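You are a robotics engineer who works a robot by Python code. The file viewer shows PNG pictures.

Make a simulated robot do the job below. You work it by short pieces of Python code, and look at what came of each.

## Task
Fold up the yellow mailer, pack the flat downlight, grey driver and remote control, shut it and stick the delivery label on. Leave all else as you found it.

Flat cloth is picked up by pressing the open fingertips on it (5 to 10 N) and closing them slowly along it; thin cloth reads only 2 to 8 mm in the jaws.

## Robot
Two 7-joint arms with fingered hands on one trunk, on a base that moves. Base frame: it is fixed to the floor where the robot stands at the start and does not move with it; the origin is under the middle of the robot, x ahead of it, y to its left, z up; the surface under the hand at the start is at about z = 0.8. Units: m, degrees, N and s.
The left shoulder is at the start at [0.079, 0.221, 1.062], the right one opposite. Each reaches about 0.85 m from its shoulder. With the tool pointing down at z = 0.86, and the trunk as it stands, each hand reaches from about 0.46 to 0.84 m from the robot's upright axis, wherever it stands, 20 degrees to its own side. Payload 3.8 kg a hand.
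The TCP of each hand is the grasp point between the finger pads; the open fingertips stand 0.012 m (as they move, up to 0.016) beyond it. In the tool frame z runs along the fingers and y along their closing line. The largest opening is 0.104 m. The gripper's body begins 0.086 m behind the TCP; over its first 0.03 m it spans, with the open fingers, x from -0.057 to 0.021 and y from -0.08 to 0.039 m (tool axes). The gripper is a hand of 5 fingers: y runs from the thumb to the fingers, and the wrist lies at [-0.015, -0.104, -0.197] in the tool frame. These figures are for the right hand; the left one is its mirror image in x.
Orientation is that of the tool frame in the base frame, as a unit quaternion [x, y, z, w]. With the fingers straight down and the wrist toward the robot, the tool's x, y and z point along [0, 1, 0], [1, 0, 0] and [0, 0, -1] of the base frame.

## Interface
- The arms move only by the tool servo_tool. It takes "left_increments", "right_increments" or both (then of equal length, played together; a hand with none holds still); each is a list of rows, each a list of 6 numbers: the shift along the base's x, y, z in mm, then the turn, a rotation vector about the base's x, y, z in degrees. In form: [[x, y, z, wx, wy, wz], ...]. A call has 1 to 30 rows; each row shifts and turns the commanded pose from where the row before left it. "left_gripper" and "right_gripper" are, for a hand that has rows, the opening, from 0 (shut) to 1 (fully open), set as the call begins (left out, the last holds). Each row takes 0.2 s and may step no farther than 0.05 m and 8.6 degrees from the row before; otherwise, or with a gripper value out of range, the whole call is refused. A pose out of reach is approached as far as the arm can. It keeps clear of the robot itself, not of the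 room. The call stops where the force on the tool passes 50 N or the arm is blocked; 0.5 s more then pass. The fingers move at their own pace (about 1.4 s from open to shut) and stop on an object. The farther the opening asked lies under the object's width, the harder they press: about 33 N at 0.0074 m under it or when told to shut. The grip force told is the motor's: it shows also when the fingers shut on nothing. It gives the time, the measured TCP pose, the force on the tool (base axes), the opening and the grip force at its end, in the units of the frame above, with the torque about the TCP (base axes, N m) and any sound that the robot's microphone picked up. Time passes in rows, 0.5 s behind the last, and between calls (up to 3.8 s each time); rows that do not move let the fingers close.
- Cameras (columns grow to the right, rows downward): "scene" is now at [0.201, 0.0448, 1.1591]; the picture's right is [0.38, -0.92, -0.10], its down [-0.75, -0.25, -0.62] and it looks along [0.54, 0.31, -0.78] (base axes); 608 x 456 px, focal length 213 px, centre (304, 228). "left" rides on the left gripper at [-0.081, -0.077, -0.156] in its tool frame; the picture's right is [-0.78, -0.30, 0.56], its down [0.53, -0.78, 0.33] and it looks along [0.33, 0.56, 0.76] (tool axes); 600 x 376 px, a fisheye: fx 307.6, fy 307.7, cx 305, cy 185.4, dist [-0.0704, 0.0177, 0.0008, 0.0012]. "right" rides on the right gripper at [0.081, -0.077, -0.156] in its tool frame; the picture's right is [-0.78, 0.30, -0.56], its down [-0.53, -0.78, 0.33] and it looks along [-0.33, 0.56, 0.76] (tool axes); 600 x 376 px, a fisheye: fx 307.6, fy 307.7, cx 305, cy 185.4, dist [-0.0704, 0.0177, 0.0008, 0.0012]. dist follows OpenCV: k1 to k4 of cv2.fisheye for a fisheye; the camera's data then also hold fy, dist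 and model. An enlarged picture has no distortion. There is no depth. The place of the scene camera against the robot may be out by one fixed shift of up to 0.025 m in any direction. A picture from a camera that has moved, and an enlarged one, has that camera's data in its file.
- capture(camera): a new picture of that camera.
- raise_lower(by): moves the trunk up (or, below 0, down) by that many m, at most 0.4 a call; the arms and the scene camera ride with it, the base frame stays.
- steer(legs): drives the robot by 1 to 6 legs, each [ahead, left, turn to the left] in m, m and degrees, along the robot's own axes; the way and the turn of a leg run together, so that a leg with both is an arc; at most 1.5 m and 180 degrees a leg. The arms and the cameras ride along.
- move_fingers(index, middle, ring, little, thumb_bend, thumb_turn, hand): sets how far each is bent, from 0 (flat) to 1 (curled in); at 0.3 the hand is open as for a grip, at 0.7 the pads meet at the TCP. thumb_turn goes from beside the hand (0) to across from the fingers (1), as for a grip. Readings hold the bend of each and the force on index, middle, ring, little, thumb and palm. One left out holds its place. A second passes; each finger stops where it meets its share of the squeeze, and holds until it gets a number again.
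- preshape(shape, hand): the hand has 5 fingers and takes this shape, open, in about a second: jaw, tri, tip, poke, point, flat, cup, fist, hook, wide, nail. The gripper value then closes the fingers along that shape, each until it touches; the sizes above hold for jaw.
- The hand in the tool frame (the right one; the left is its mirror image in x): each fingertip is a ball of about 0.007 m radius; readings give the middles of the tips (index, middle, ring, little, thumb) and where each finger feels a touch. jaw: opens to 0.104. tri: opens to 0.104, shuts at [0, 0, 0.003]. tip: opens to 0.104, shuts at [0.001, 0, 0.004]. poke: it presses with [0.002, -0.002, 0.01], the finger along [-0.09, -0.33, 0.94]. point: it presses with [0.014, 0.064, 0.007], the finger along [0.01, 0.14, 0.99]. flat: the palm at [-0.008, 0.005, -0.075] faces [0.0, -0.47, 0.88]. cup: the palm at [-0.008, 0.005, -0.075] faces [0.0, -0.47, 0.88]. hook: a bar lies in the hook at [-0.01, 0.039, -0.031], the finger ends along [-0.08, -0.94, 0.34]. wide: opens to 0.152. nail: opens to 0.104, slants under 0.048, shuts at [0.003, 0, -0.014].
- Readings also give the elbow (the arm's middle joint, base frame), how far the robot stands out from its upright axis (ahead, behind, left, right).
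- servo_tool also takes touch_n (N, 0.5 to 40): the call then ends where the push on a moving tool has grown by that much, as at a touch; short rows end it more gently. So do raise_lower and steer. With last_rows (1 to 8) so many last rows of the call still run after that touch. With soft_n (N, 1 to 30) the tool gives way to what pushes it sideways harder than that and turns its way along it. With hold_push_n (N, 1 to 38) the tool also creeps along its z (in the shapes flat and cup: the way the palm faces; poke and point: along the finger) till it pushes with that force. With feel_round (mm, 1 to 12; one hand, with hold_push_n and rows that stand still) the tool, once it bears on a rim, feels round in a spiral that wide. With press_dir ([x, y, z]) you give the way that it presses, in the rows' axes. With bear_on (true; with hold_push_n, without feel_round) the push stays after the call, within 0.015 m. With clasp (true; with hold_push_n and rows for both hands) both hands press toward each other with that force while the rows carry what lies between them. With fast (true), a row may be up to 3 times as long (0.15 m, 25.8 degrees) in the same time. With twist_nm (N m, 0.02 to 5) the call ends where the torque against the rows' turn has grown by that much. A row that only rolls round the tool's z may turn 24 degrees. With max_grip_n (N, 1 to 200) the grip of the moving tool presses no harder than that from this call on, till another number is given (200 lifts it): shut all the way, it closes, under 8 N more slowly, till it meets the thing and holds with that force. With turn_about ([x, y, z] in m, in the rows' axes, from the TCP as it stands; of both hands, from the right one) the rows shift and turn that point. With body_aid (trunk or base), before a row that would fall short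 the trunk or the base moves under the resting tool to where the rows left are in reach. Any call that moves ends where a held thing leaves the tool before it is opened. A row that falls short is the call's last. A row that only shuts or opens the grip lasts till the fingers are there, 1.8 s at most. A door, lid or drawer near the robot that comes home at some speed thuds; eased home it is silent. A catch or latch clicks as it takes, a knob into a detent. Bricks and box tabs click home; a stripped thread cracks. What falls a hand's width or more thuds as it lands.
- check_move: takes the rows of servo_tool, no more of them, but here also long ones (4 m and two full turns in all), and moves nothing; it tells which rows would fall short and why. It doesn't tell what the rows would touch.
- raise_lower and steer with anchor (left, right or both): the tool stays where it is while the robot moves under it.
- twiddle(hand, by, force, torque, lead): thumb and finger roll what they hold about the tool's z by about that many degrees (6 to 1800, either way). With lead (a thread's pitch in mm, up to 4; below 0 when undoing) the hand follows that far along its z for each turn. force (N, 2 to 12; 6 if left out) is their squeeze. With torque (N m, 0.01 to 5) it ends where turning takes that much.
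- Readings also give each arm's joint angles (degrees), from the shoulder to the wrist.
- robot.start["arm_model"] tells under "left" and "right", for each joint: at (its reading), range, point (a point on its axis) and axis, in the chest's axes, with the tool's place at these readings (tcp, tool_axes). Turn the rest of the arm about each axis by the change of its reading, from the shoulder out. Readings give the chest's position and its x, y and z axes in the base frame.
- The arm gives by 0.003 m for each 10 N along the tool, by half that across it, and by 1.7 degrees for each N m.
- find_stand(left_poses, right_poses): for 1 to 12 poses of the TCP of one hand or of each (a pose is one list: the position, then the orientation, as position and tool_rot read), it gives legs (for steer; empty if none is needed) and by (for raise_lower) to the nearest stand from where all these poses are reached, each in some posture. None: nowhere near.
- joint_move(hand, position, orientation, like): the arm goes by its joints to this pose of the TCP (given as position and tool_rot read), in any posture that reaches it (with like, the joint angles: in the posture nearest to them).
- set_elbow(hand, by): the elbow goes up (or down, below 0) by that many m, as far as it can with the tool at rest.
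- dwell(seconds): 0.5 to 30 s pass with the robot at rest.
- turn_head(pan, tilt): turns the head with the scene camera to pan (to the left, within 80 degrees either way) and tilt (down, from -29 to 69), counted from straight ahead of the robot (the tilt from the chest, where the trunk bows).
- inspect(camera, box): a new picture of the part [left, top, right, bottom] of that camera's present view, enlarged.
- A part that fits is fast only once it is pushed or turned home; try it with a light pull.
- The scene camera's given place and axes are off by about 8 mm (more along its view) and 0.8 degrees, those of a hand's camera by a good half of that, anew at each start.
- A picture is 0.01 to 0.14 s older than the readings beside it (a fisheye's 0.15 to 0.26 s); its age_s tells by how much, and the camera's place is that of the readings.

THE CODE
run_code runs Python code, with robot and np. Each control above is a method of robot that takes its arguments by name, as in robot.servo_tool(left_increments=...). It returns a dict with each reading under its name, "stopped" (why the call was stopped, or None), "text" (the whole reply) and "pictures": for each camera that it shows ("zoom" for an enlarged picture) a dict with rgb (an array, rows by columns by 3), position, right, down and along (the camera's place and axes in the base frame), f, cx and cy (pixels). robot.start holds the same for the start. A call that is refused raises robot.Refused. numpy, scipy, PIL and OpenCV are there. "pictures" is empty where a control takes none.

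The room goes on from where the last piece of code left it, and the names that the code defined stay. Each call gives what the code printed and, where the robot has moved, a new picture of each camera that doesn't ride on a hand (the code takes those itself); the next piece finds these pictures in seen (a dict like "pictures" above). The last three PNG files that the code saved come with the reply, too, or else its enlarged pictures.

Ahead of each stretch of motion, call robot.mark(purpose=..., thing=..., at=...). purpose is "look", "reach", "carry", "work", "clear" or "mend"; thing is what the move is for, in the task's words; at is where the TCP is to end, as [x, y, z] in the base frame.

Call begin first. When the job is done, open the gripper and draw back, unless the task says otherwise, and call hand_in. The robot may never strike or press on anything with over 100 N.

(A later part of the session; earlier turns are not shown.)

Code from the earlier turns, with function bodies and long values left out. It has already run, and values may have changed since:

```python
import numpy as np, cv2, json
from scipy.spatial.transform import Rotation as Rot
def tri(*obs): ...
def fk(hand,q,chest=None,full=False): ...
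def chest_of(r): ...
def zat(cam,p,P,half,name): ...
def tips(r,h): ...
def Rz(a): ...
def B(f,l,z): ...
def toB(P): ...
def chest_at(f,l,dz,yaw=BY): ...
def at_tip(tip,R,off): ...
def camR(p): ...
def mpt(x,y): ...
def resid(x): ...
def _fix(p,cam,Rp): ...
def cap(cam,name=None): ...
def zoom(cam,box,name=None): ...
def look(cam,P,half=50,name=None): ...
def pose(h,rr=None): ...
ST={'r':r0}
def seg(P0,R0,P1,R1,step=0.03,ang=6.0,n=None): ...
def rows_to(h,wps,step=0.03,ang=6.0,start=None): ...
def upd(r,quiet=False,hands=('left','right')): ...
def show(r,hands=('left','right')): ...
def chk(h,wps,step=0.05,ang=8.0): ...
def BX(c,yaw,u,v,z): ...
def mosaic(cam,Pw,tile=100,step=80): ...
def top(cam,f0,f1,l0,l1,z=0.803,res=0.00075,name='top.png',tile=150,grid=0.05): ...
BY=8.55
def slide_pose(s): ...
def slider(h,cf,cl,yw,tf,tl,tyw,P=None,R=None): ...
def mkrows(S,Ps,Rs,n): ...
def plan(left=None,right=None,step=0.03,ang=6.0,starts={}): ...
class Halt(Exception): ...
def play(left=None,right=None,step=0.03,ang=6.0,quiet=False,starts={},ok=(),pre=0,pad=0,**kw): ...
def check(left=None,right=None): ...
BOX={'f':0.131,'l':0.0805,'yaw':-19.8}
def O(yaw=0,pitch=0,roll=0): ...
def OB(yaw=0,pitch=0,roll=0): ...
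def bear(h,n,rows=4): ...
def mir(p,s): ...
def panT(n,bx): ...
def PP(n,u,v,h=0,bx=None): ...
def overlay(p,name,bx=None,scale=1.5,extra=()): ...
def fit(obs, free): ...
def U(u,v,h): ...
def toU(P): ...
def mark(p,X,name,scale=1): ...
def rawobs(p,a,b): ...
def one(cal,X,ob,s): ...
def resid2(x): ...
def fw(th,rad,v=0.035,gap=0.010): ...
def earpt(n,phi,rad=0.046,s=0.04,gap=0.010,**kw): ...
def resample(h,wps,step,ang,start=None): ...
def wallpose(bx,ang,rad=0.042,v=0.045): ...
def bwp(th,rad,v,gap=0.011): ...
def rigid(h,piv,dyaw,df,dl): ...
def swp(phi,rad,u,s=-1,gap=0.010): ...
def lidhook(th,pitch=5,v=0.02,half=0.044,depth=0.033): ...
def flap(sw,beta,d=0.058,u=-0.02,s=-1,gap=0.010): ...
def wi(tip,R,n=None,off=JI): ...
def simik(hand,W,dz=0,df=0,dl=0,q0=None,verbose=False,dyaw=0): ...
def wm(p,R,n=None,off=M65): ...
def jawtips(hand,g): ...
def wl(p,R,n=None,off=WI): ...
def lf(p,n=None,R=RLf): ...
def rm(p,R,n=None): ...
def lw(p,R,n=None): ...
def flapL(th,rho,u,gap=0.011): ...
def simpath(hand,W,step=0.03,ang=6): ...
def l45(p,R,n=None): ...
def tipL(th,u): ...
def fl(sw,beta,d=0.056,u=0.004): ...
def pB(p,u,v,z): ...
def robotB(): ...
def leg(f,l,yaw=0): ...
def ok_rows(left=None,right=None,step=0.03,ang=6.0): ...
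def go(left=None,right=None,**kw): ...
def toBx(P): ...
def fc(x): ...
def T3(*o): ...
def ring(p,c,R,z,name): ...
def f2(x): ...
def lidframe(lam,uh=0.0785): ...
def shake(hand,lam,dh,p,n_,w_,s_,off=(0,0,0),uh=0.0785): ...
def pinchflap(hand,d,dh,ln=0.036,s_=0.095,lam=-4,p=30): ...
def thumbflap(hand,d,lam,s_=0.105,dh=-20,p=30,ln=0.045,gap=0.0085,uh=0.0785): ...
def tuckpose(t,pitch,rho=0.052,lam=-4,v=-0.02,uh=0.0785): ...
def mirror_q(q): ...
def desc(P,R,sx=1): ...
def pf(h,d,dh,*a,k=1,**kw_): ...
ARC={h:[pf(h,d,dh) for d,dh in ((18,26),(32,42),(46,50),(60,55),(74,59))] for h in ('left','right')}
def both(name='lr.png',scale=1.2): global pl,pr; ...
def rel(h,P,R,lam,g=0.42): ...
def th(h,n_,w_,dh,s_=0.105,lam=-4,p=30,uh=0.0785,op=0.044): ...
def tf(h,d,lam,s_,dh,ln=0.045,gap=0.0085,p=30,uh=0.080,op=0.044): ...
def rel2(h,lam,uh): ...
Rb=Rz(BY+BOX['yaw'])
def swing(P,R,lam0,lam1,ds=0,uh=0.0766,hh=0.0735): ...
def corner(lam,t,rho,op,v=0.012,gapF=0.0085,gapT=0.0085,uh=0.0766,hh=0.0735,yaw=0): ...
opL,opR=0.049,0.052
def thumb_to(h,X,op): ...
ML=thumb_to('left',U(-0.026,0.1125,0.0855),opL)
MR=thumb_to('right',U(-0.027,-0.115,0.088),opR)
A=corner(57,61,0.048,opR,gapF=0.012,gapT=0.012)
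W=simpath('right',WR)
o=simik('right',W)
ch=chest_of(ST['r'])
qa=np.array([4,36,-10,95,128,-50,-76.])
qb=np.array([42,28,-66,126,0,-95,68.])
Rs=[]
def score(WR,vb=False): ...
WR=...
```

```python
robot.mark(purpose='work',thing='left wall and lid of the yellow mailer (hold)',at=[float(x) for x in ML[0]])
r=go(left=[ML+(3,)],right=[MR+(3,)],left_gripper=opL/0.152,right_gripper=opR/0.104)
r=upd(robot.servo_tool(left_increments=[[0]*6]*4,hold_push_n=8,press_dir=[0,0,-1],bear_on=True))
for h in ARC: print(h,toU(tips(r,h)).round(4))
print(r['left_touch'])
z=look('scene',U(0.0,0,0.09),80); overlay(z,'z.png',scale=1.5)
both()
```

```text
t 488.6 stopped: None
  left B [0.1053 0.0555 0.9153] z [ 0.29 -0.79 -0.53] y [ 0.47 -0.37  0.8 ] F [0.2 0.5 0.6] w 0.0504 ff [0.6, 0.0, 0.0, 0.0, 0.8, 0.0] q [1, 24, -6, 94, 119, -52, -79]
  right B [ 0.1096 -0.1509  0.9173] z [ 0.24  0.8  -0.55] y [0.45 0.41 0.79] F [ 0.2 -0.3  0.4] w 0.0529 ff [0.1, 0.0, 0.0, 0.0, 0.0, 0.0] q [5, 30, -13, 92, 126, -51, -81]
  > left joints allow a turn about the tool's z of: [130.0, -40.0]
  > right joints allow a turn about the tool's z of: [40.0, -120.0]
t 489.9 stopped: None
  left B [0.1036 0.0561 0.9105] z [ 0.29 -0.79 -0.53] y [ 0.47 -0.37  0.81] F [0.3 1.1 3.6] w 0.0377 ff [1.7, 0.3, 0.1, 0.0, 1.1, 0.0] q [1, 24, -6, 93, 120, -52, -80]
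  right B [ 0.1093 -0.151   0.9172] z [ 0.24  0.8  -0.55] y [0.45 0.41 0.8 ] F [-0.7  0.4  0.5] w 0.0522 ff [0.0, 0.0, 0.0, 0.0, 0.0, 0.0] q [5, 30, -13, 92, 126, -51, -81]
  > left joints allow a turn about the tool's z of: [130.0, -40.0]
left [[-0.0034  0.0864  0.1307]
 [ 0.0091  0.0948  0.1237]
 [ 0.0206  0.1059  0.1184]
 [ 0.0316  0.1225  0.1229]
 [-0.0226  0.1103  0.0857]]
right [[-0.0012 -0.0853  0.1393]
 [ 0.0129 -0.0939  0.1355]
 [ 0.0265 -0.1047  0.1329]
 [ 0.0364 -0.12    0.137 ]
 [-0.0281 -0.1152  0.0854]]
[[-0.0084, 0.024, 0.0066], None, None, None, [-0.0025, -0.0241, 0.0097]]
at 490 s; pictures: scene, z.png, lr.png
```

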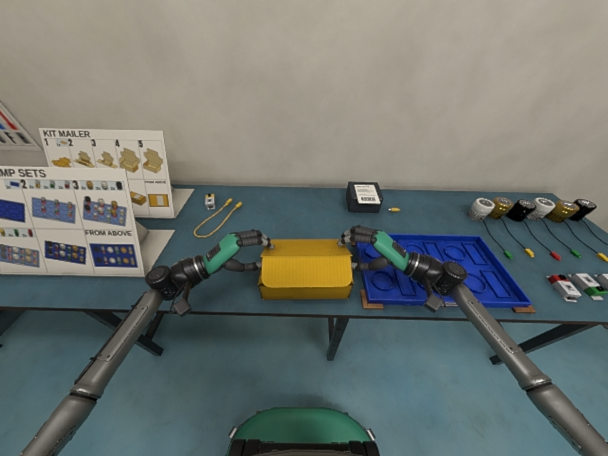

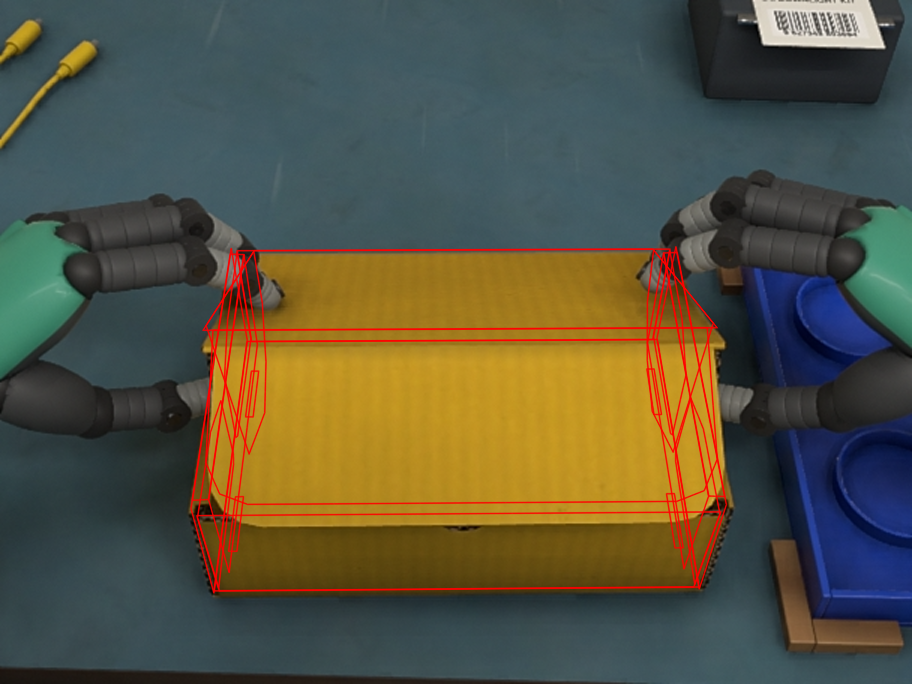

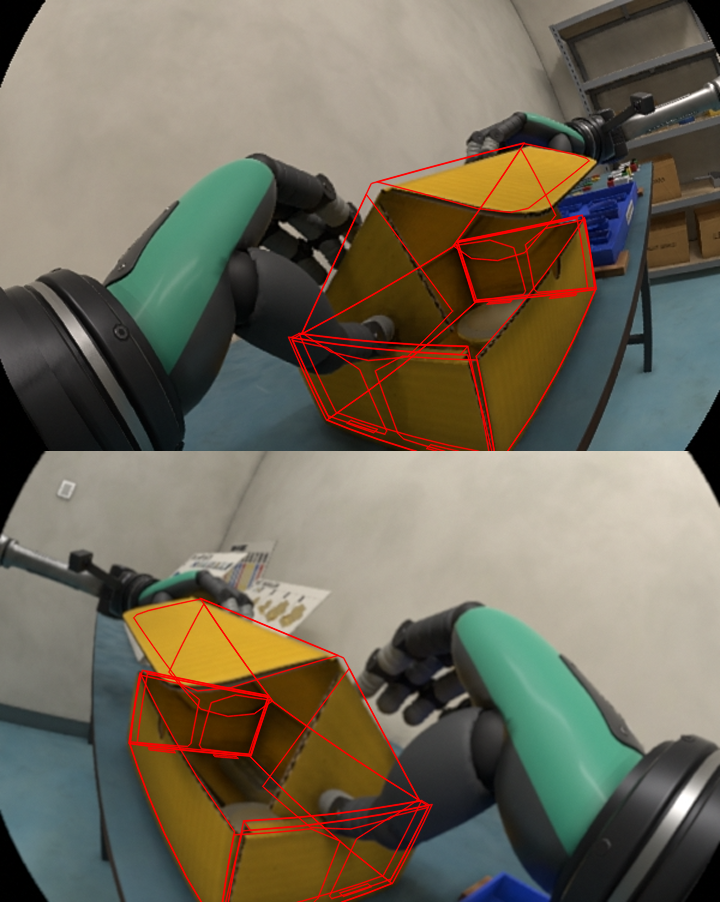

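```python
print('\n'.join(l for l in r['text'].split('\n') if l.startswith('left') or 'press' in l))
c=robot.capture(camera='left'); print([k for k in c.keys()]); print(c['text'][:1500])
ZL=look('left',U(-0.03,0.10,0.10),90,'l.png')
```

```text
left_position: [0.3606, 0.0703, 0.9105]
left_tool_rot: [0.803, 0.348, 0.045, 0.482]
left_force: [0.1, 1.1, 3.6]
left_mean force: [0.02, 0.71, 2.61]
left_still pressing with: 8
left_ft_torque: [-0.02, 0.0, -0.02]
left_width: 0.0377
left_finger_force: 1.3
left_shape: wide
left_bend: [0.53, 0.56, 0.58, 0.58, 0.57, 1.0]
left_finger forces: [1.7, 0.3, 0.1, 0.0, 1.1, 0.0]
left_fingertips: [[-0.0055, 0.0294, 0.0033], [0.0107, 0.0263, 0.0037], [0.027, 0.0231, 0.0007], [0.0428, 0.0255, -0.012], [0.001, -0.0246, 0.0028]]
left_touch: [[-0.0084, 0.024, 0.0066], -, -, -, [-0.0025, -0.0241, 0.0097]]
left_joint angles: [0.9, 23.9, -6.4, 92.9, 119.5, -52.4, -80.3]
left_elbow: [-0.0874, 0.2347, 0.9672]
left joints allow a turn about the tool's z of: [130.0, -40.0]
['stopped', 'text', 'taken', 'pictures']
taken
at 490 s; pictures: l.png
```

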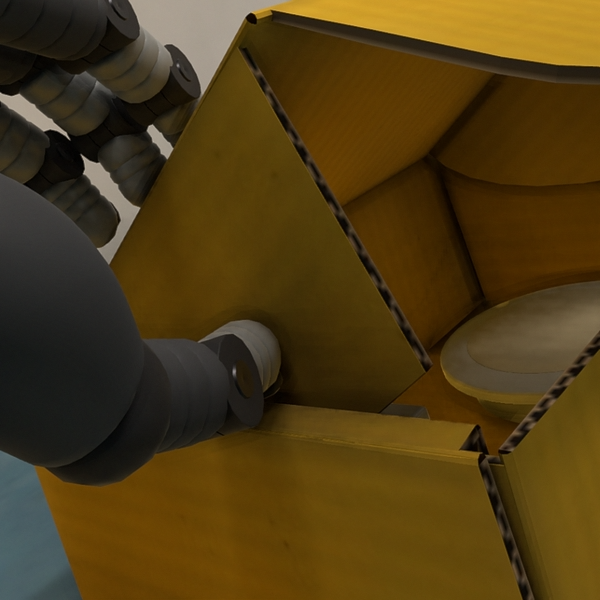

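```python
PR,RR=pose('right')
A=corner(59,61,0.048,opR,gapF=0.012,gapT=0.012)
WR=[(PR+Rb@np.array([0,-0.035,0.015]),RR),(U(-0.02,-0.165,0.165),Rs[2]),(U(-0.05,-0.09,0.195),Rs[4]),(A[0]+np.array([0,0,0.022]),A[1])]
robot.mark(purpose='reach',thing='tuck flap and lid of the yellow mailer',at=[float(x) for x in A[0]])
r=go(right=WR,step=0.03,ang=7,pad=2); show(r)
print(toU(tips(r,'left')).round(4))
BOX['lid']=59+90-BOX['bw']
Z1=look('scene',U(0.0,0,0.09),66); overlay(Z1,'z.png',scale=1.5)
ZL=look('left',U(-0.05,0.06,0.11),110,'l.png'); ZR=look('right',U(-0.05,0.03,0.11),150,'r.png')
```

```text
t 495.0 stopped: None
  right B [ 0.0552 -0.0355  0.9748] z [ 0.26  0.01 -0.96] y [0.96 0.03 0.26] F [-0.   0.4 -0.1] w 0.0522 ff [0.0, 0.0, 0.1, 0.0, 0.0, 0.0] q [49, 26, -73, 126, 1, -99, 74]
  > right joints allow a turn about the tool's z of: [20.0, -260.0]
t 495.0 stopped: None
  left B [0.1046 0.0567 0.9057] z [ 0.29 -0.79 -0.53] y [ 0.47 -0.37  0.8 ] F [-0.3  1.7  6.7] w 0.0396 ff [2.1, 1.1, 0.1, 0.0, 5.3, 0.0] q [1, 24, -6, 92, 120, -53, -81]
  right B [ 0.0552 -0.0355  0.9748] z [ 0.26  0.01 -0.96] y [0.96 0.03 0.26] F [-0.   0.4 -0.1] w 0.0522 ff [0.0, 0.0, 0.1, 0.0, 0.0, 0.0] q [49, 26, -73, 126, 1, -99, 74]
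  > right joints allow a turn about the tool's z of: [20.0, -260.0]
[[-0.0024  0.0851  0.127 ]
 [ 0.0109  0.0937  0.1194]
 [ 0.0217  0.1065  0.1136]
 [ 0.0327  0.1231  0.1181]
 [-0.0227  0.1105  0.0815]]
at 495 s; pictures: scene, z.png, l.png, r.png
```

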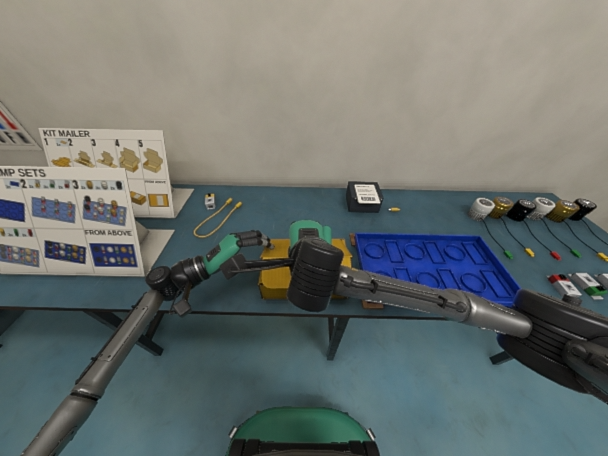

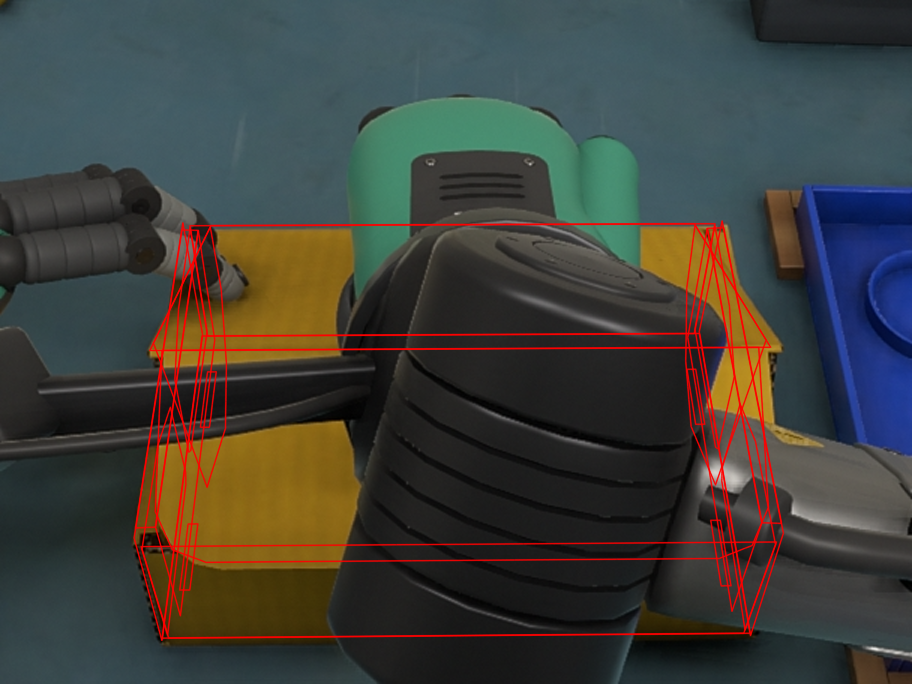

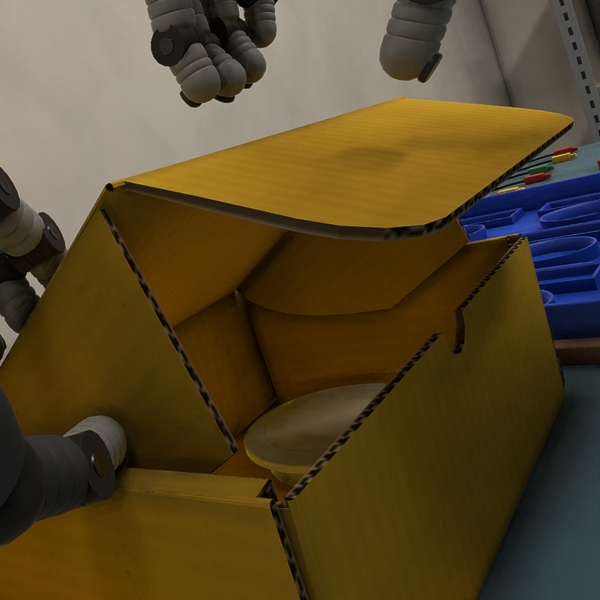

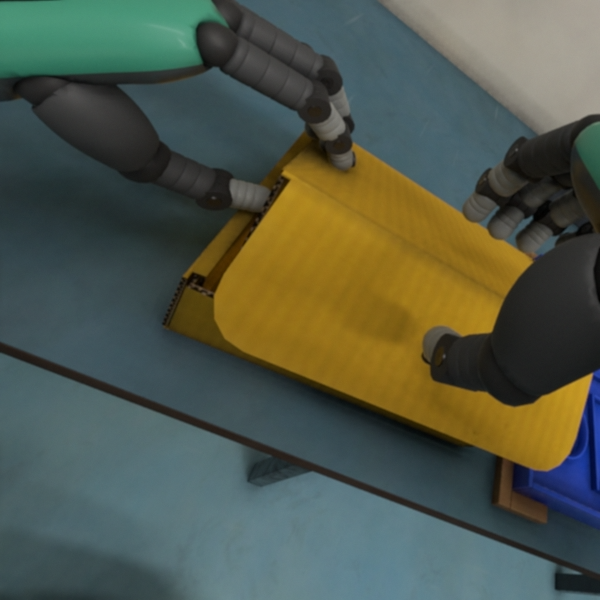

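```python
obs=[(ZL,'fw',-0.149,0.113,284,503),(ZL,'fw',-0.149,-0.113,525,238),(ZL,'dfL',0.263,0.17,235,453),(ZL,'dfL',0.286,0.104,103,210),(ZL,'lid',0.2927,0.104,110,187),(ZL,'tuck',0.361,0.083,440,226),(ZL,'tuck',0.361,-0.083,573,123),(ZL,'fw',-0.0745,-0.113,563,390),
     (ZR,'fw',-0.149,0.113,184,284),(ZR,'lid',0.2927,0.104,283,175),(ZR,'tuck',0.361,0.083,224,339),(ZR,'tuck',0.361,-0.083,541,470),(ZR,'fw',-0.0745,0.113,166,324),
     (Z1,'lid',0.2927,0.104,149/1.5,351/1.5),(Z1,'lid',0.2927,-0.104,779/1.5,349/1.5),(Z1,'lid',0.148,-0.104,722/1.5,228/1.5)]
B0=dict(BOX)
for sel in (obs[:8],obs[8:13]):
    BOX.update(B0); fit(sel,['f','l','lid','tuck','dz'])
BOX.update(B0); fit(obs,['f','l','yaw','fw','lid','dfL','tuck'])
lam=BOX['bw']+BOX['lid']-90; print('lam',lam,'hinge',toU(PP('lid',0.148,0)),'corner',toU(PP('lid',0.2927,0)),'fw top',toU(PP('fw',-0.149,0)))
overlay(ZL,'l.png',scale=1.3,extra=tips(r,'right')); overlay(ZR,'r.png',scale=1.3,extra=np.r_[tips(r,'right'),tips(r,'left')])
```

```text
{'f': 0.1183, 'l': -0.0453, 'lid': 61.3, 'tuck': 54.1, 'dz': 0.0009} res mm [0.5 2.4 3.3 2.8 3.1 1.6 1.2 0.9]
{'f': 0.1206, 'l': -0.0461, 'lid': 60.5, 'tuck': 47.1, 'dz': -0.0029} res mm [0.6 1.5 1.4 0.4 0.8]
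{'f': 0.118, 'l': -0.0492, 'yaw': 0.9, 'fw': 88.5, 'lid': 60.4, 'dfL': 93.7, 'tuck': 55.4} res mm [1.5 2.7 0.3 1.6 1.8 2.4 2.  3.1 2.4 0.9 2.9 3.7 2.7 2.4 0.4 8.3]
lam 58.763906875624514 hinge [ 0.0766 -0.      0.0735] corner [-0.0471  0.      0.1485] fw top [-0.0765  0.      0.0745]
at 495 s; pictures: l.png, r.png
```

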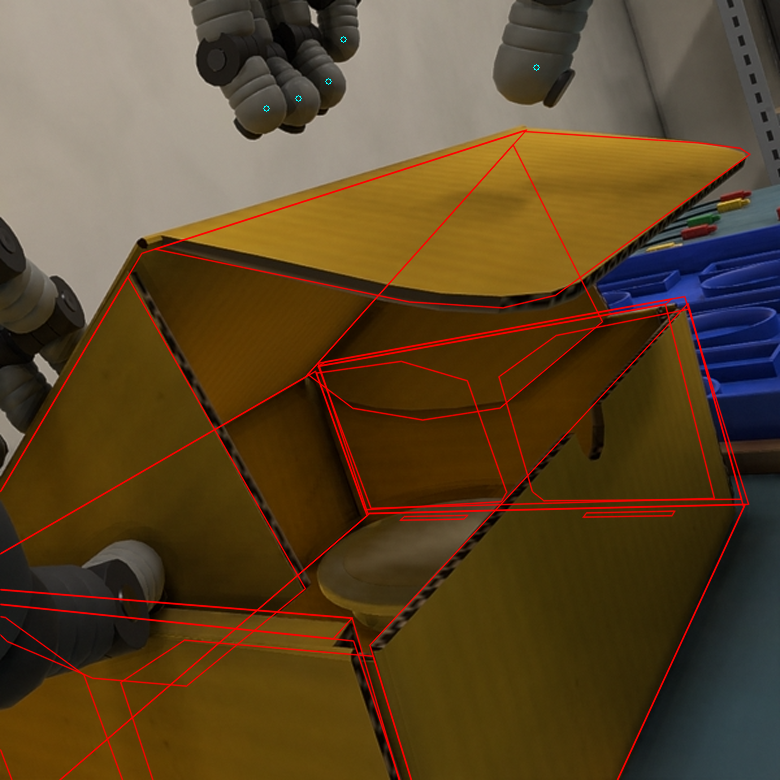

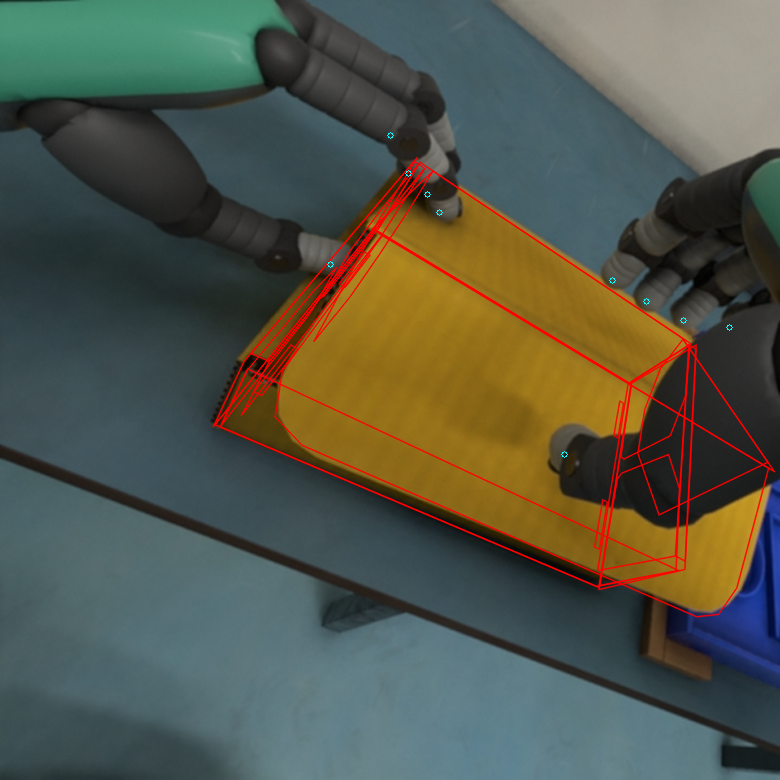

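```python
BOX.update(l=-0.048,yaw=1.0); Rb=Rz(BY+BOX['yaw'])
W=[]
for t,rho,gT,n_ in ((55,0.047,0.011,2),(68,0.047,0.0085,2),(82,0.046,0.0085,3),(95,0.045,0.0085,3),(107,0.044,0.0085,3)):
    W.append(corner(59,t,rho,opR,gapF=0.012,gapT=gT)+(n_,)); print(corner.info)
robot.mark(purpose='work',thing='tuck flap of the yellow mailer',at=[float(x) for x in W[-1][0]])
r=go(right=W,pad=2); show(r)
BOX['tuck']=106
ZL=look('left',U(-0.05,0.06,0.11),110); overlay(ZL,'l.png',scale=1.3); ZR=look('right',U(-0.05,0.03,0.11),150); overlay(ZR,'r.png',scale=1.3)
```

```text
{'T': array([-0.0948,  0.139 ]), 'F': array([-0.0295,  0.1512]), 'pitch': np.float64(10.6), 'sF': np.float64(0.0137), 'tip': array([-0.1096,  0.1204])}
{'T': array([-0.0901,  0.1265]), 'F': array([-0.028 ,  0.1503]), 'pitch': np.float64(21.0), 'sF': np.float64(0.0155), 'tip': array([-0.1017,  0.1071])}
{'T': array([-0.083 ,  0.1176]), 'F': array([-0.0237,  0.1478]), 'pitch': np.float64(27.0), 'sF': np.float64(0.0205), 'tip': array([-0.0902,  0.0952])}
{'T': array([-0.0748,  0.1113]), 'F': array([-0.0166,  0.1435]), 'pitch': np.float64(29.0), 'sF': np.float64(0.0287), 'tip': array([-0.0772,  0.0869])}
{'T': array([-0.0663,  0.1074]), 'F': array([-0.0072,  0.1379]), 'pitch': np.float64(27.3), 'sF': np.float64(0.0397), 'tip': array([-0.0639,  0.082 ])}
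t 498.2 stopped: None
  right B [ 0.0783 -0.037   0.9271] z [ 0.46  0.01 -0.89] y [0.89 0.02 0.46] F [-2.5 -0.8  1.2] w 0.0524 ff [0.0, 0.0, 0.1, 0.1, 3.6, 0.1] q [46, 28, -82, 120, -18, -88, 82]
  > right joints allow a turn about the tool's z of: [70.0, -290.0]
t 498.2 stopped: None
  left B [0.1059 0.0568 0.9031] z [ 0.29 -0.79 -0.53] y [ 0.47 -0.37  0.8 ] F [-0.5  2.   8.7] w 0.0388 ff [1.4, 0.6, 0.1, 0.0, 8.5, 0.0] q [1, 23, -6, 91, 120, -53, -82]
  right B [ 0.0783 -0.037   0.9271] z [ 0.46  0.01 -0.89] y [0.89 0.02 0.46] F [-2.5 -0.8  1.2] w 0.0524 ff [0.0, 0.0, 0.1, 0.1, 3.6, 0.1] q [46, 28, -82, 120, -18, -88, 82]
  > right joints allow a turn about the tool's z of: [70.0, -290.0]
at 498 s; pictures: scene, l.png, r.png
```

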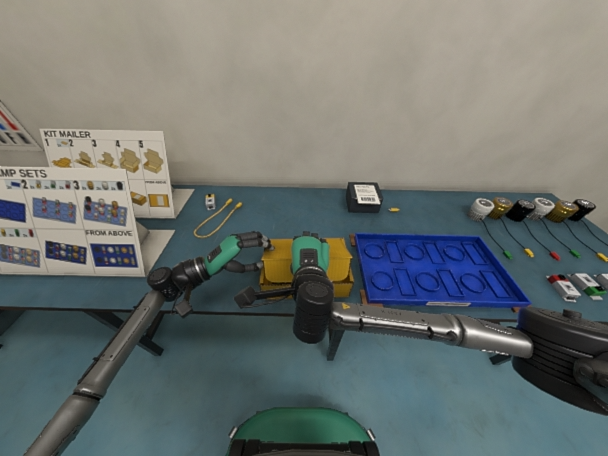

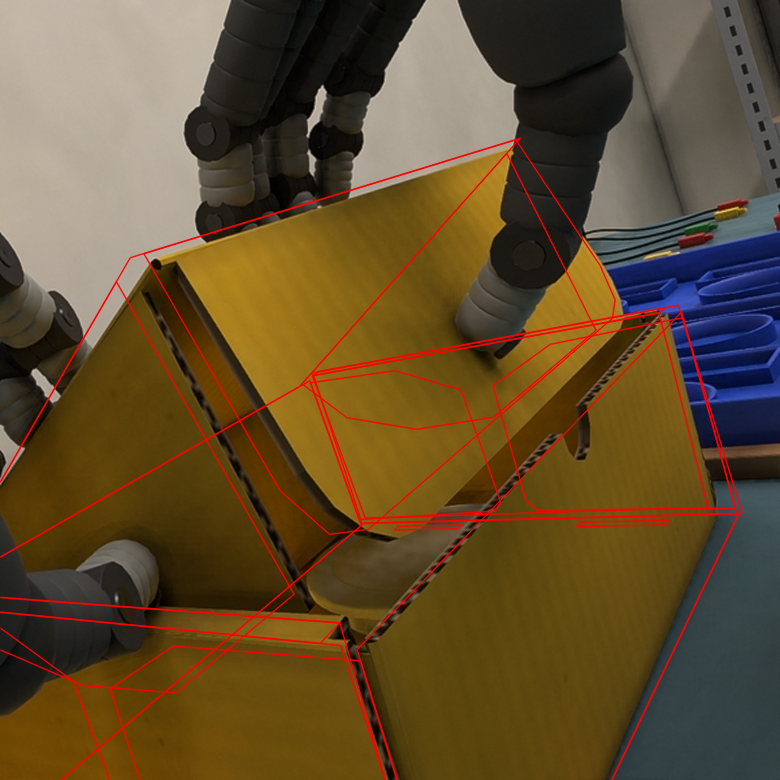

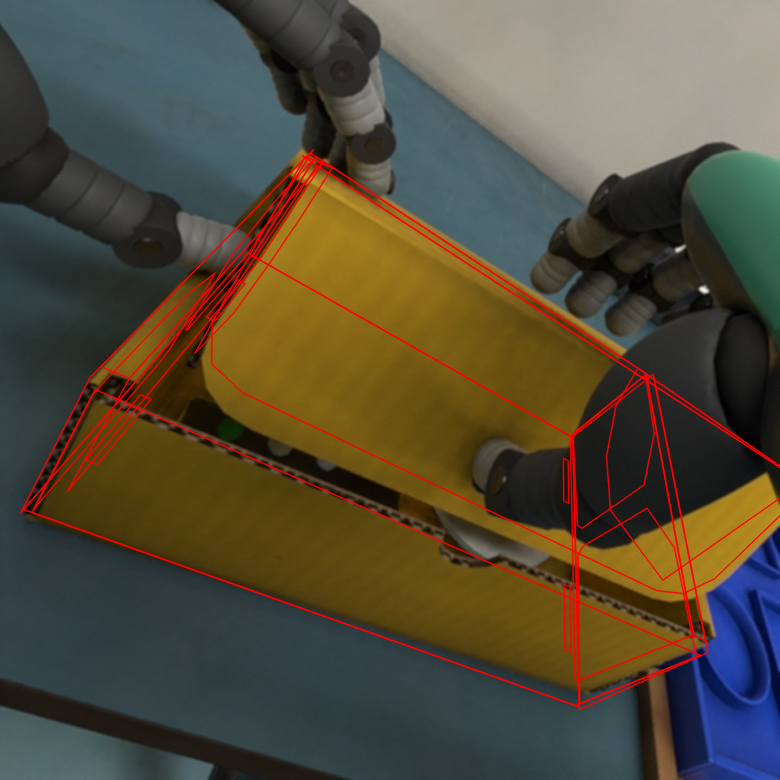

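```python
k=1/1.3
obs=[(ZL,'fw',-0.149,0.113,366*k,652*k),(ZL,'fw',-0.149,-0.113,666*k,318*k),(ZL,'dfL',0.263,0.17,309*k,604*k),(ZL,'dfL',0.286,0.104,147*k,293*k),(ZL,'lid',0.2927,0.104,156*k,265*k),(ZL,'tuck',0.361,0.083,398*k,540*k),(ZL,'tuck',0.361,-0.083,622*k,327*k),(ZL,'fw',-0.0745,-0.113,717*k,510*k),
     (ZR,'fw',-0.149,0.113,95*k,397*k),(ZR,'fw',-0.149,-0.113,712*k,636*k),(ZR,'tuck',0.361,0.083,226*k,412*k),(ZR,'tuck',0.361,-0.083,684*k,601*k),(ZR,'fw',-0.0745,0.113,27*k,517*k)]
fit(obs,['f','l','yaw','fw','lid','dfL','tuck'])
lam=BOX['bw']+BOX['lid']-90; print('lam',lam,'corner',toU(PP('lid',0.2927,0)),'tip',toU(PP('tuck',0.361,0)),'fw top',toU(PP('fw',-0.149,0)))
for nm,a,b in (('tipL',obs[5],obs[10]),('tipR',obs[6],obs[11]),('fwL',obs[0],obs[8]),('fwR',obs[1],obs[9])):
    X,e=tri((a[0],a[4],a[5]),(b[0],b[4],b[5])); print(nm,toU(X).round(4),e)
print(toU(tips(r,'right')).round(4)); print(toU(tips(r,'left')).round(4))
overlay(ZL,'l.png',scale=1.3); overlay(ZR,'r.png',scale=1.3)
```

```text
{'f': 0.1195, 'l': -0.0483, 'yaw': 2.7, 'fw': 89.1, 'lid': 61.7, 'dfL': 93.3, 'tuck': 100.8} res mm [1.9 2.2 0.1 2.4 0.9 2.9 3.  1.3 1.4 4.8 3.  9.5 2.5]
lam 60.02510561291933 corner [-0.0487 -0.      0.1458] tip [-0.0711 -0.      0.0812] fw top [-0.0756 -0.      0.0745]
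tipL [-0.0701  0.0862  0.0805] [0.0, 0.0]
tipR [-0.0629 -0.1077  0.0736] [0.0007, 0.0007]
fwL [-0.0755  0.1146  0.0734] [0.0002, 0.0002]
fwR [-0.0715 -0.1255  0.0706] [0.0016, 0.0016]
[[-0.0091  0.0182  0.135 ]
 [-0.01    0.0013  0.136 ]
 [-0.0122 -0.0158  0.1392]
 [-0.0164 -0.03    0.1505]
 [-0.0705  0.0145  0.1053]]
[[ 0.0014  0.0877  0.1234]
 [ 0.0135  0.0963  0.1169]
 [ 0.025   0.1081  0.111 ]
 [ 0.0364  0.1245  0.1156]
 [-0.0179  0.1108  0.0827]]
at 498 s; pictures: l.png, r.png
```

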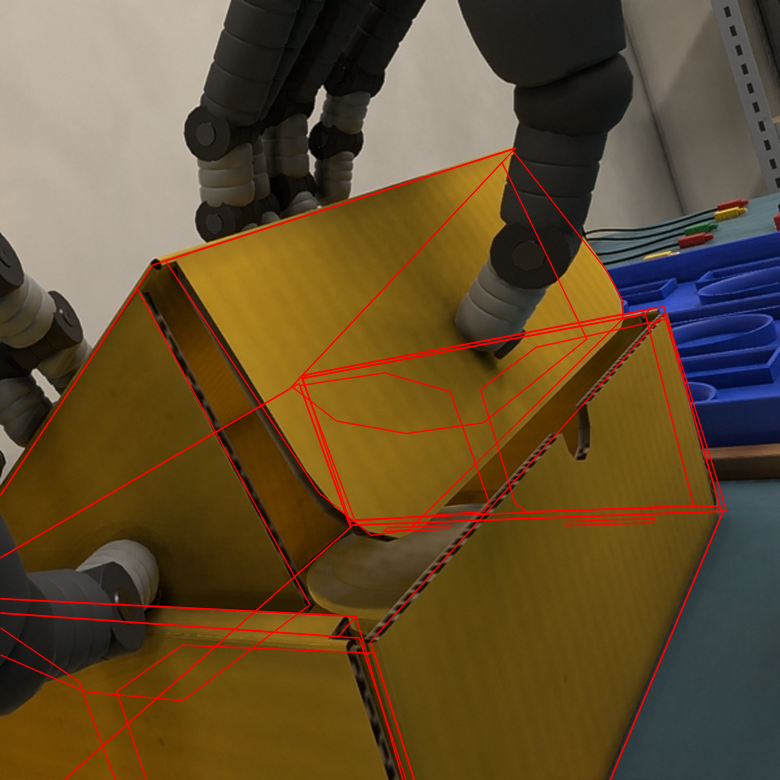

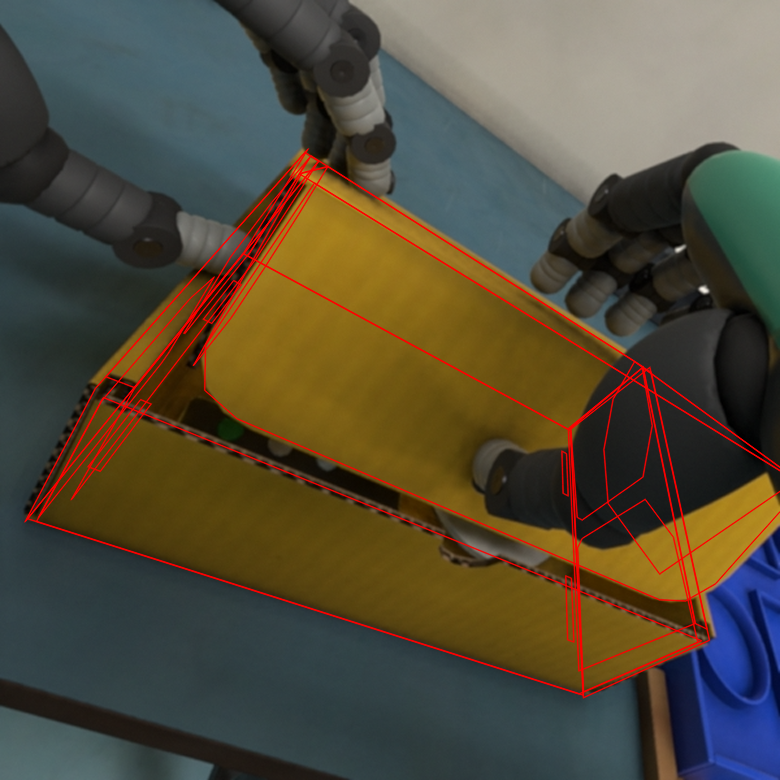

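```python
Rb=Rz(BY+BOX['yaw'])
W=[]
for lam,t,rho,gF,n_ in ((60.5,106,0.043,0.009,2),(63,106,0.042,0.008,2),(66.5,105,0.040,0.0075,2),(70,103,0.038,0.0075,2)):
    W.append(corner(lam,t,rho,opR,gapF=gF,v=0.014)+(n_,)); print(corner.info)
robot.mark(purpose='work',thing='lid and tuck flap of the yellow mailer',at=[float(x) for x in W[-1][0]])
r=go(right=W,pad=2); show(r)
BOX['tuck']=103; BOX['lid']=70+90-BOX['bw']
ZL=look('left',U(-0.05,0.06,0.10),110); overlay(ZL,'l.png',scale=1.3); ZR=look('right',U(-0.05,0.03,0.09),150); overlay(ZR,'r.png',scale=1.3)
print(toU(tips(r,'right')).round(4)); print(toU(tips(r,'left')).round(4))
```

```text
{'T': array([-0.0676,  0.1049]), 'F': array([-0.0064,  0.1308]), 'pitch': np.float64(22.9), 'sF': np.float64(0.0443), 'tip': array([-0.0652,  0.0786])}
{'T': array([-0.0687,  0.0996]), 'F': array([-0.0073,  0.1252]), 'pitch': np.float64(22.7), 'sF': np.float64(0.0464), 'tip': array([-0.0653,  0.0724])}
{'T': array([-0.0704,  0.0929]), 'F': array([-0.0093,  0.119 ]), 'pitch': np.float64(23.1), 'sF': np.float64(0.0478), 'tip': array([-0.0661,  0.0639])}
{'T': array([-0.0724,  0.0863]), 'F': array([-0.0118,  0.1137]), 'pitch': np.float64(24.3), 'sF': np.float64(0.0479), 'tip': array([-0.0677,  0.0555])}
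t 501.6 stopped: None
  right B [ 0.077  -0.0369  0.9086] z [ 0.42  0.02 -0.91] y [0.91 0.04 0.42] F [-1.4  0.6  3. ] w 0.053 ff [1.5, 1.1, 0.9, 0.0, 2.8, 0.0] q [46, 29, -83, 118, -16, -85, 83]
  > right joints allow a turn about the tool's z of: [70.0, -100.0]
t 501.6 stopped: None
  left B [0.1068 0.0553 0.9141] z [ 0.3  -0.79 -0.53] y [ 0.46 -0.37  0.81] F [ 4.5 -0.8 10.4] w 0.0824 ff [0.0, 0.1, 0.0, 0.1, 10.7, 0.1] q [1, 24, -6, 93, 119, -52, -80]
  right B [ 0.077  -0.0369  0.9086] z [ 0.42  0.02 -0.91] y [0.91 0.04 0.42] F [-1.4  0.6  3. ] w 0.053 ff [1.5, 1.1, 0.9, 0.0, 2.8, 0.0] q [46, 29, -83, 118, -16, -85, 83]
  > right joints allow a turn about the tool's z of: [70.0, -100.0]
[[-0.0118  0.019   0.1153]
 [-0.0106  0.002   0.1162]
 [-0.0156 -0.0147  0.1168]
 [-0.02   -0.0297  0.1275]
 [-0.0735  0.0137  0.0878]]
[[ 0.0017  0.0867  0.1347]
 [ 0.0166  0.0936  0.1308]
 [ 0.0301  0.1037  0.1297]
 [ 0.0403  0.1202  0.1345]
 [-0.0222  0.1163  0.0828]]
at 503 s; pictures: scene, l.png, r.png
```

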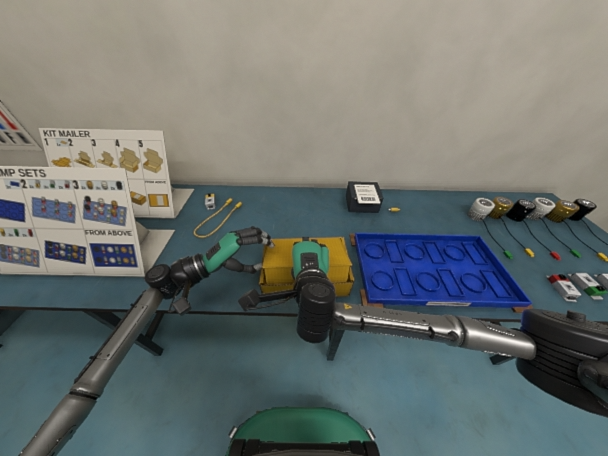

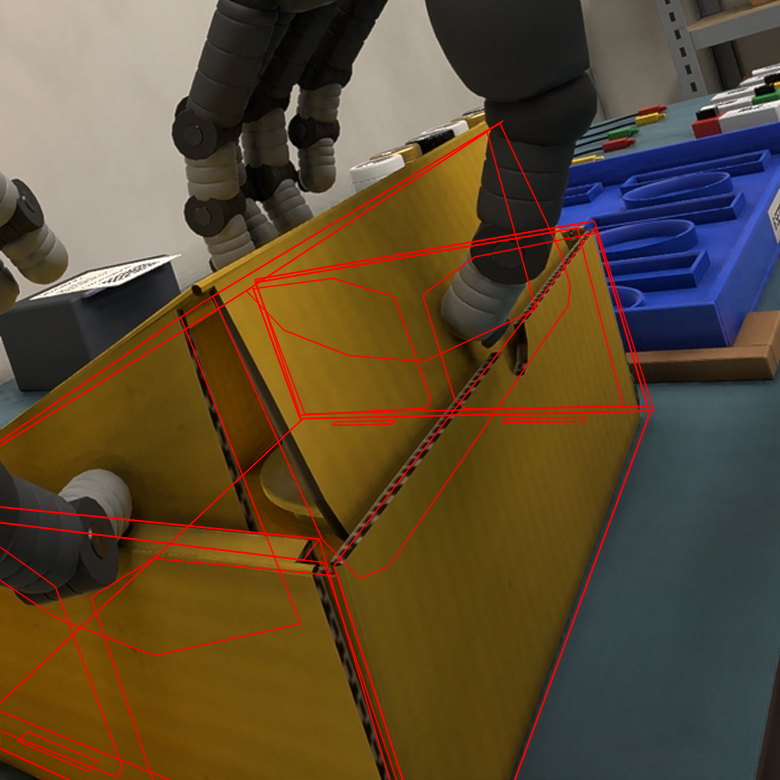

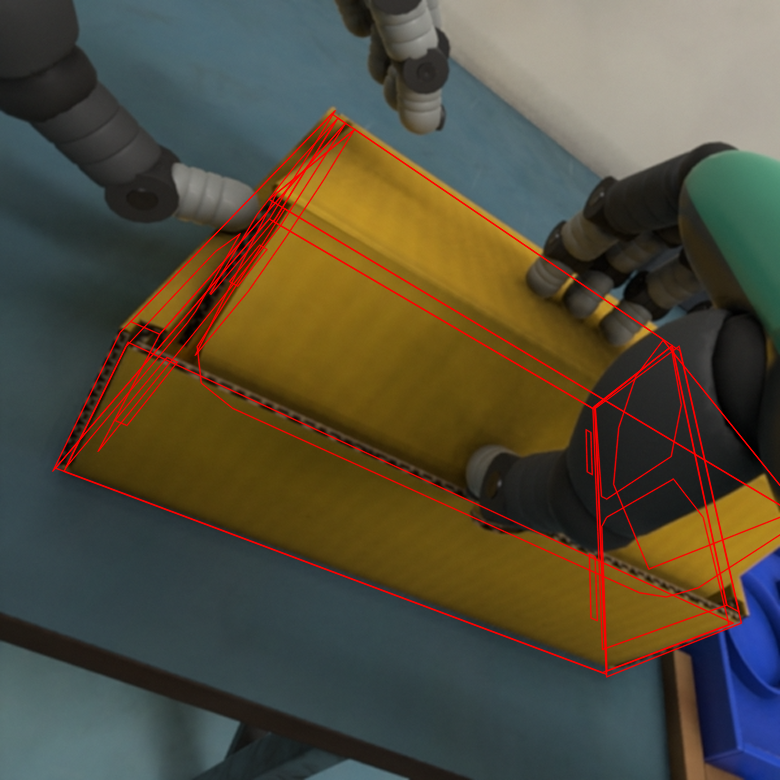

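```python
opR2=0.068
def lidpress(lam,s_,pitch,op,gap=0.0075,v=0.019,uh=0.0766,hh=0.0735):
    e=np.radians(90-lam); F=np.array([uh,hh])+s_*np.array([-np.cos(e),np.sin(e)])+gap*np.array([np.sin(e),np.cos(e)])
    R=O(0,pitch); return U(F[0],v,F[1])-R@np.array([0.006,(op+0.0145)/2,0.004]),R
WR=[lidpress(69.5,0.0975,14,opR2)+(3,),lidpress(75,0.098,13,opR2)+(2,),lidpress(81,0.099,12,opR2)+(3,),lidpress(86,0.100,12,opR2)+(3,)]
PL,RL=pose('left')
WL=[(PL+Rb@np.array([0,0.012,0.012]),RL,2),(PL+Rb@np.array([-0.005,0.085,0.04]),RL,5),(PL+Rb@np.array([-0.005,0.09,0.042]),RL,4)]
robot.mark(purpose='work',thing='lid of the yellow mailer',at=[float(x) for x in WR[-1][0]])
r=go(left=WL,right=WR,right_gripper=opR2/0.104,pad=2)
BOX['tuck']=93; BOX['lid']=85+90-BOX['bw']
ZL=look('left',U(-0.03,0.04,0.07),100); overlay(ZL,'l.png',scale=1.3); ZR=look('right',U(-0.03,0.03,0.07),160); overlay(ZR,'r.png',scale=1.3)
print(toU(tips(r,'right')).round(4))
```

```text
t 506.4 stopped: None
  left B [0.0962 0.1459 0.9509] z [ 0.29 -0.8  -0.53] y [ 0.47 -0.37  0.8 ] F [-0.4  0.3  0.7] w 0.0493 ff [0.0, 0.0, 0.1, 0.0, 0.0, 0.0] q [-2, 32, 4, 94, 126, -60, -76]
  right B [ 0.0566 -0.0369  0.8833] z [ 0.2   0.01 -0.98] y [0.98 0.05 0.2 ] F [ 1.5 -0.7  2.8] w 0.0684 ff [0.1, 2.8, 0.0, 0.0, 0.0, 0.0] q [45, 28, -79, 118, -2, -87, 78]
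  > left joints allow a turn about the tool's z of: [120.0, -50.0]
  > right joints allow a turn about the tool's z of: [60.0, -250.0]
[[-0.0212  0.0206  0.0849]
 [-0.0225  0.0034  0.0844]
 [-0.0212 -0.0131  0.0874]
 [-0.0232 -0.0275  0.1003]
 [-0.1036  0.015   0.0687]]
at 506 s; pictures: scene, l.png, r.png
```

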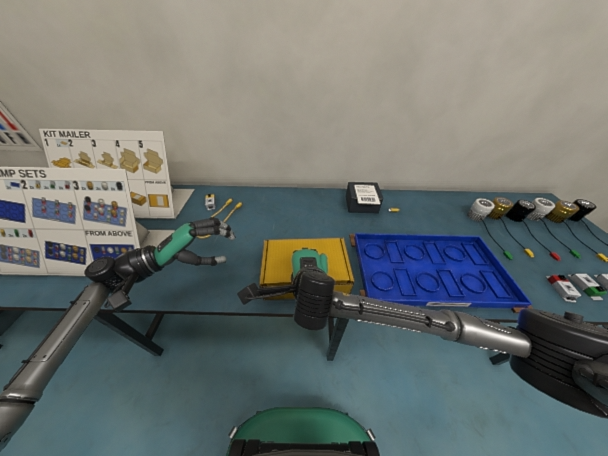

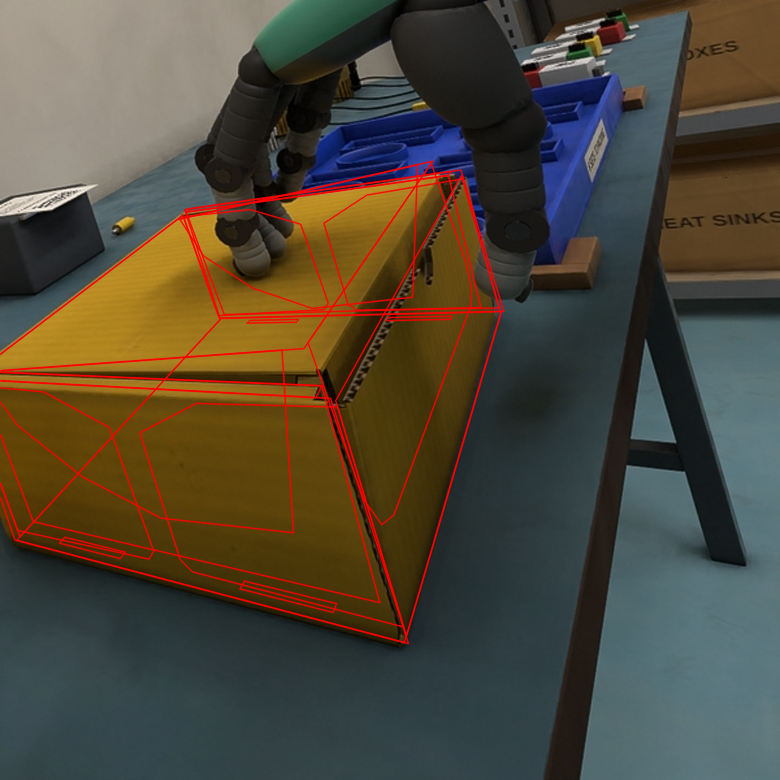

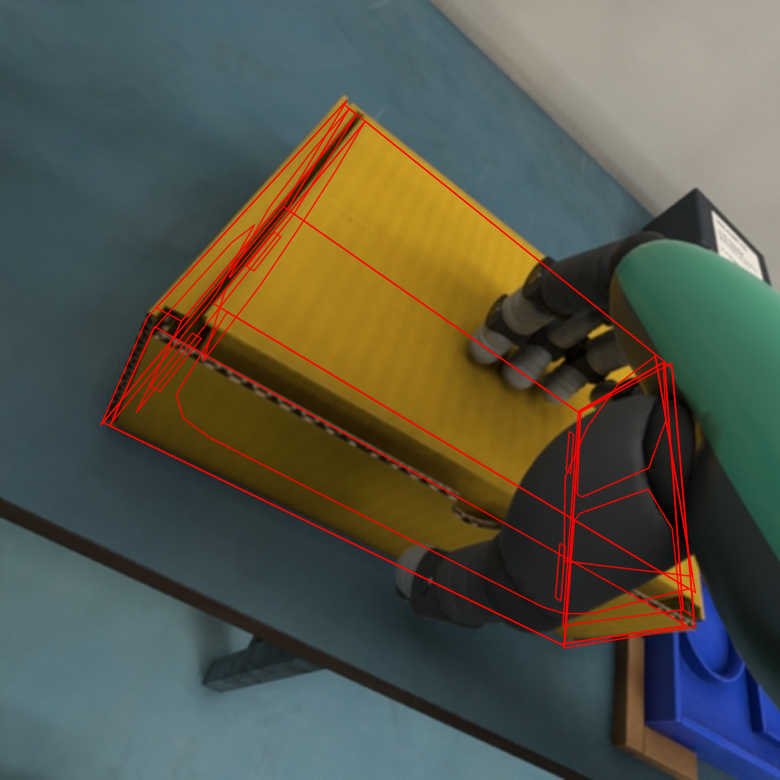

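```python
robot.mark(purpose='work',thing='lid of the yellow mailer (press home)',at=[float(x) for x in pose('right')[0]-np.array([0,0,0.005])])
r=upd(robot.servo_tool(right_increments=[[0]*6]*7,hold_push_n=9,press_dir=[0,0,-1]))
BOX['tuck']=90; BOX['lid']=90+90-BOX['bw']
ZL=look('left',U(-0.03,0.04,0.07),100,'l.png'); ZR=look('right',U(-0.03,0.03,0.07),160,'r.png')
print(toU(tips(r,'right')).round(4))
```

```text
t 508.1 stopped: None
  left B [0.0958 0.144  0.9514] z [ 0.29 -0.8  -0.53] y [ 0.47 -0.37  0.8 ] F [-0.2 -0.1  0.2] w 0.0493 ff [0.0, 0.0, 0.0, 0.0, 0.1, 0.1] q [-2, 32, 4, 94, 126, -60, -76]
  right B [ 0.0543 -0.036   0.8778] z [ 0.21  0.   -0.98] y [0.98 0.05 0.21] F [-1.1 -0.5  6.7] w 0.0687 ff [0.0, 7.3, 0.0, 0.0, 0.0, 0.0] q [44, 28, -80, 117, -3, -86, 79]
  > right joints allow a turn about the tool's z of: [70.0, -250.0]
[[-0.0234  0.0215  0.0797]
 [-0.0236  0.0038  0.0804]
 [-0.0235 -0.0122  0.0822]
 [-0.0257 -0.0265  0.0951]
 [-0.1057  0.0162  0.0629]]
at 508 s; pictures: scene, l.png, r.png
```

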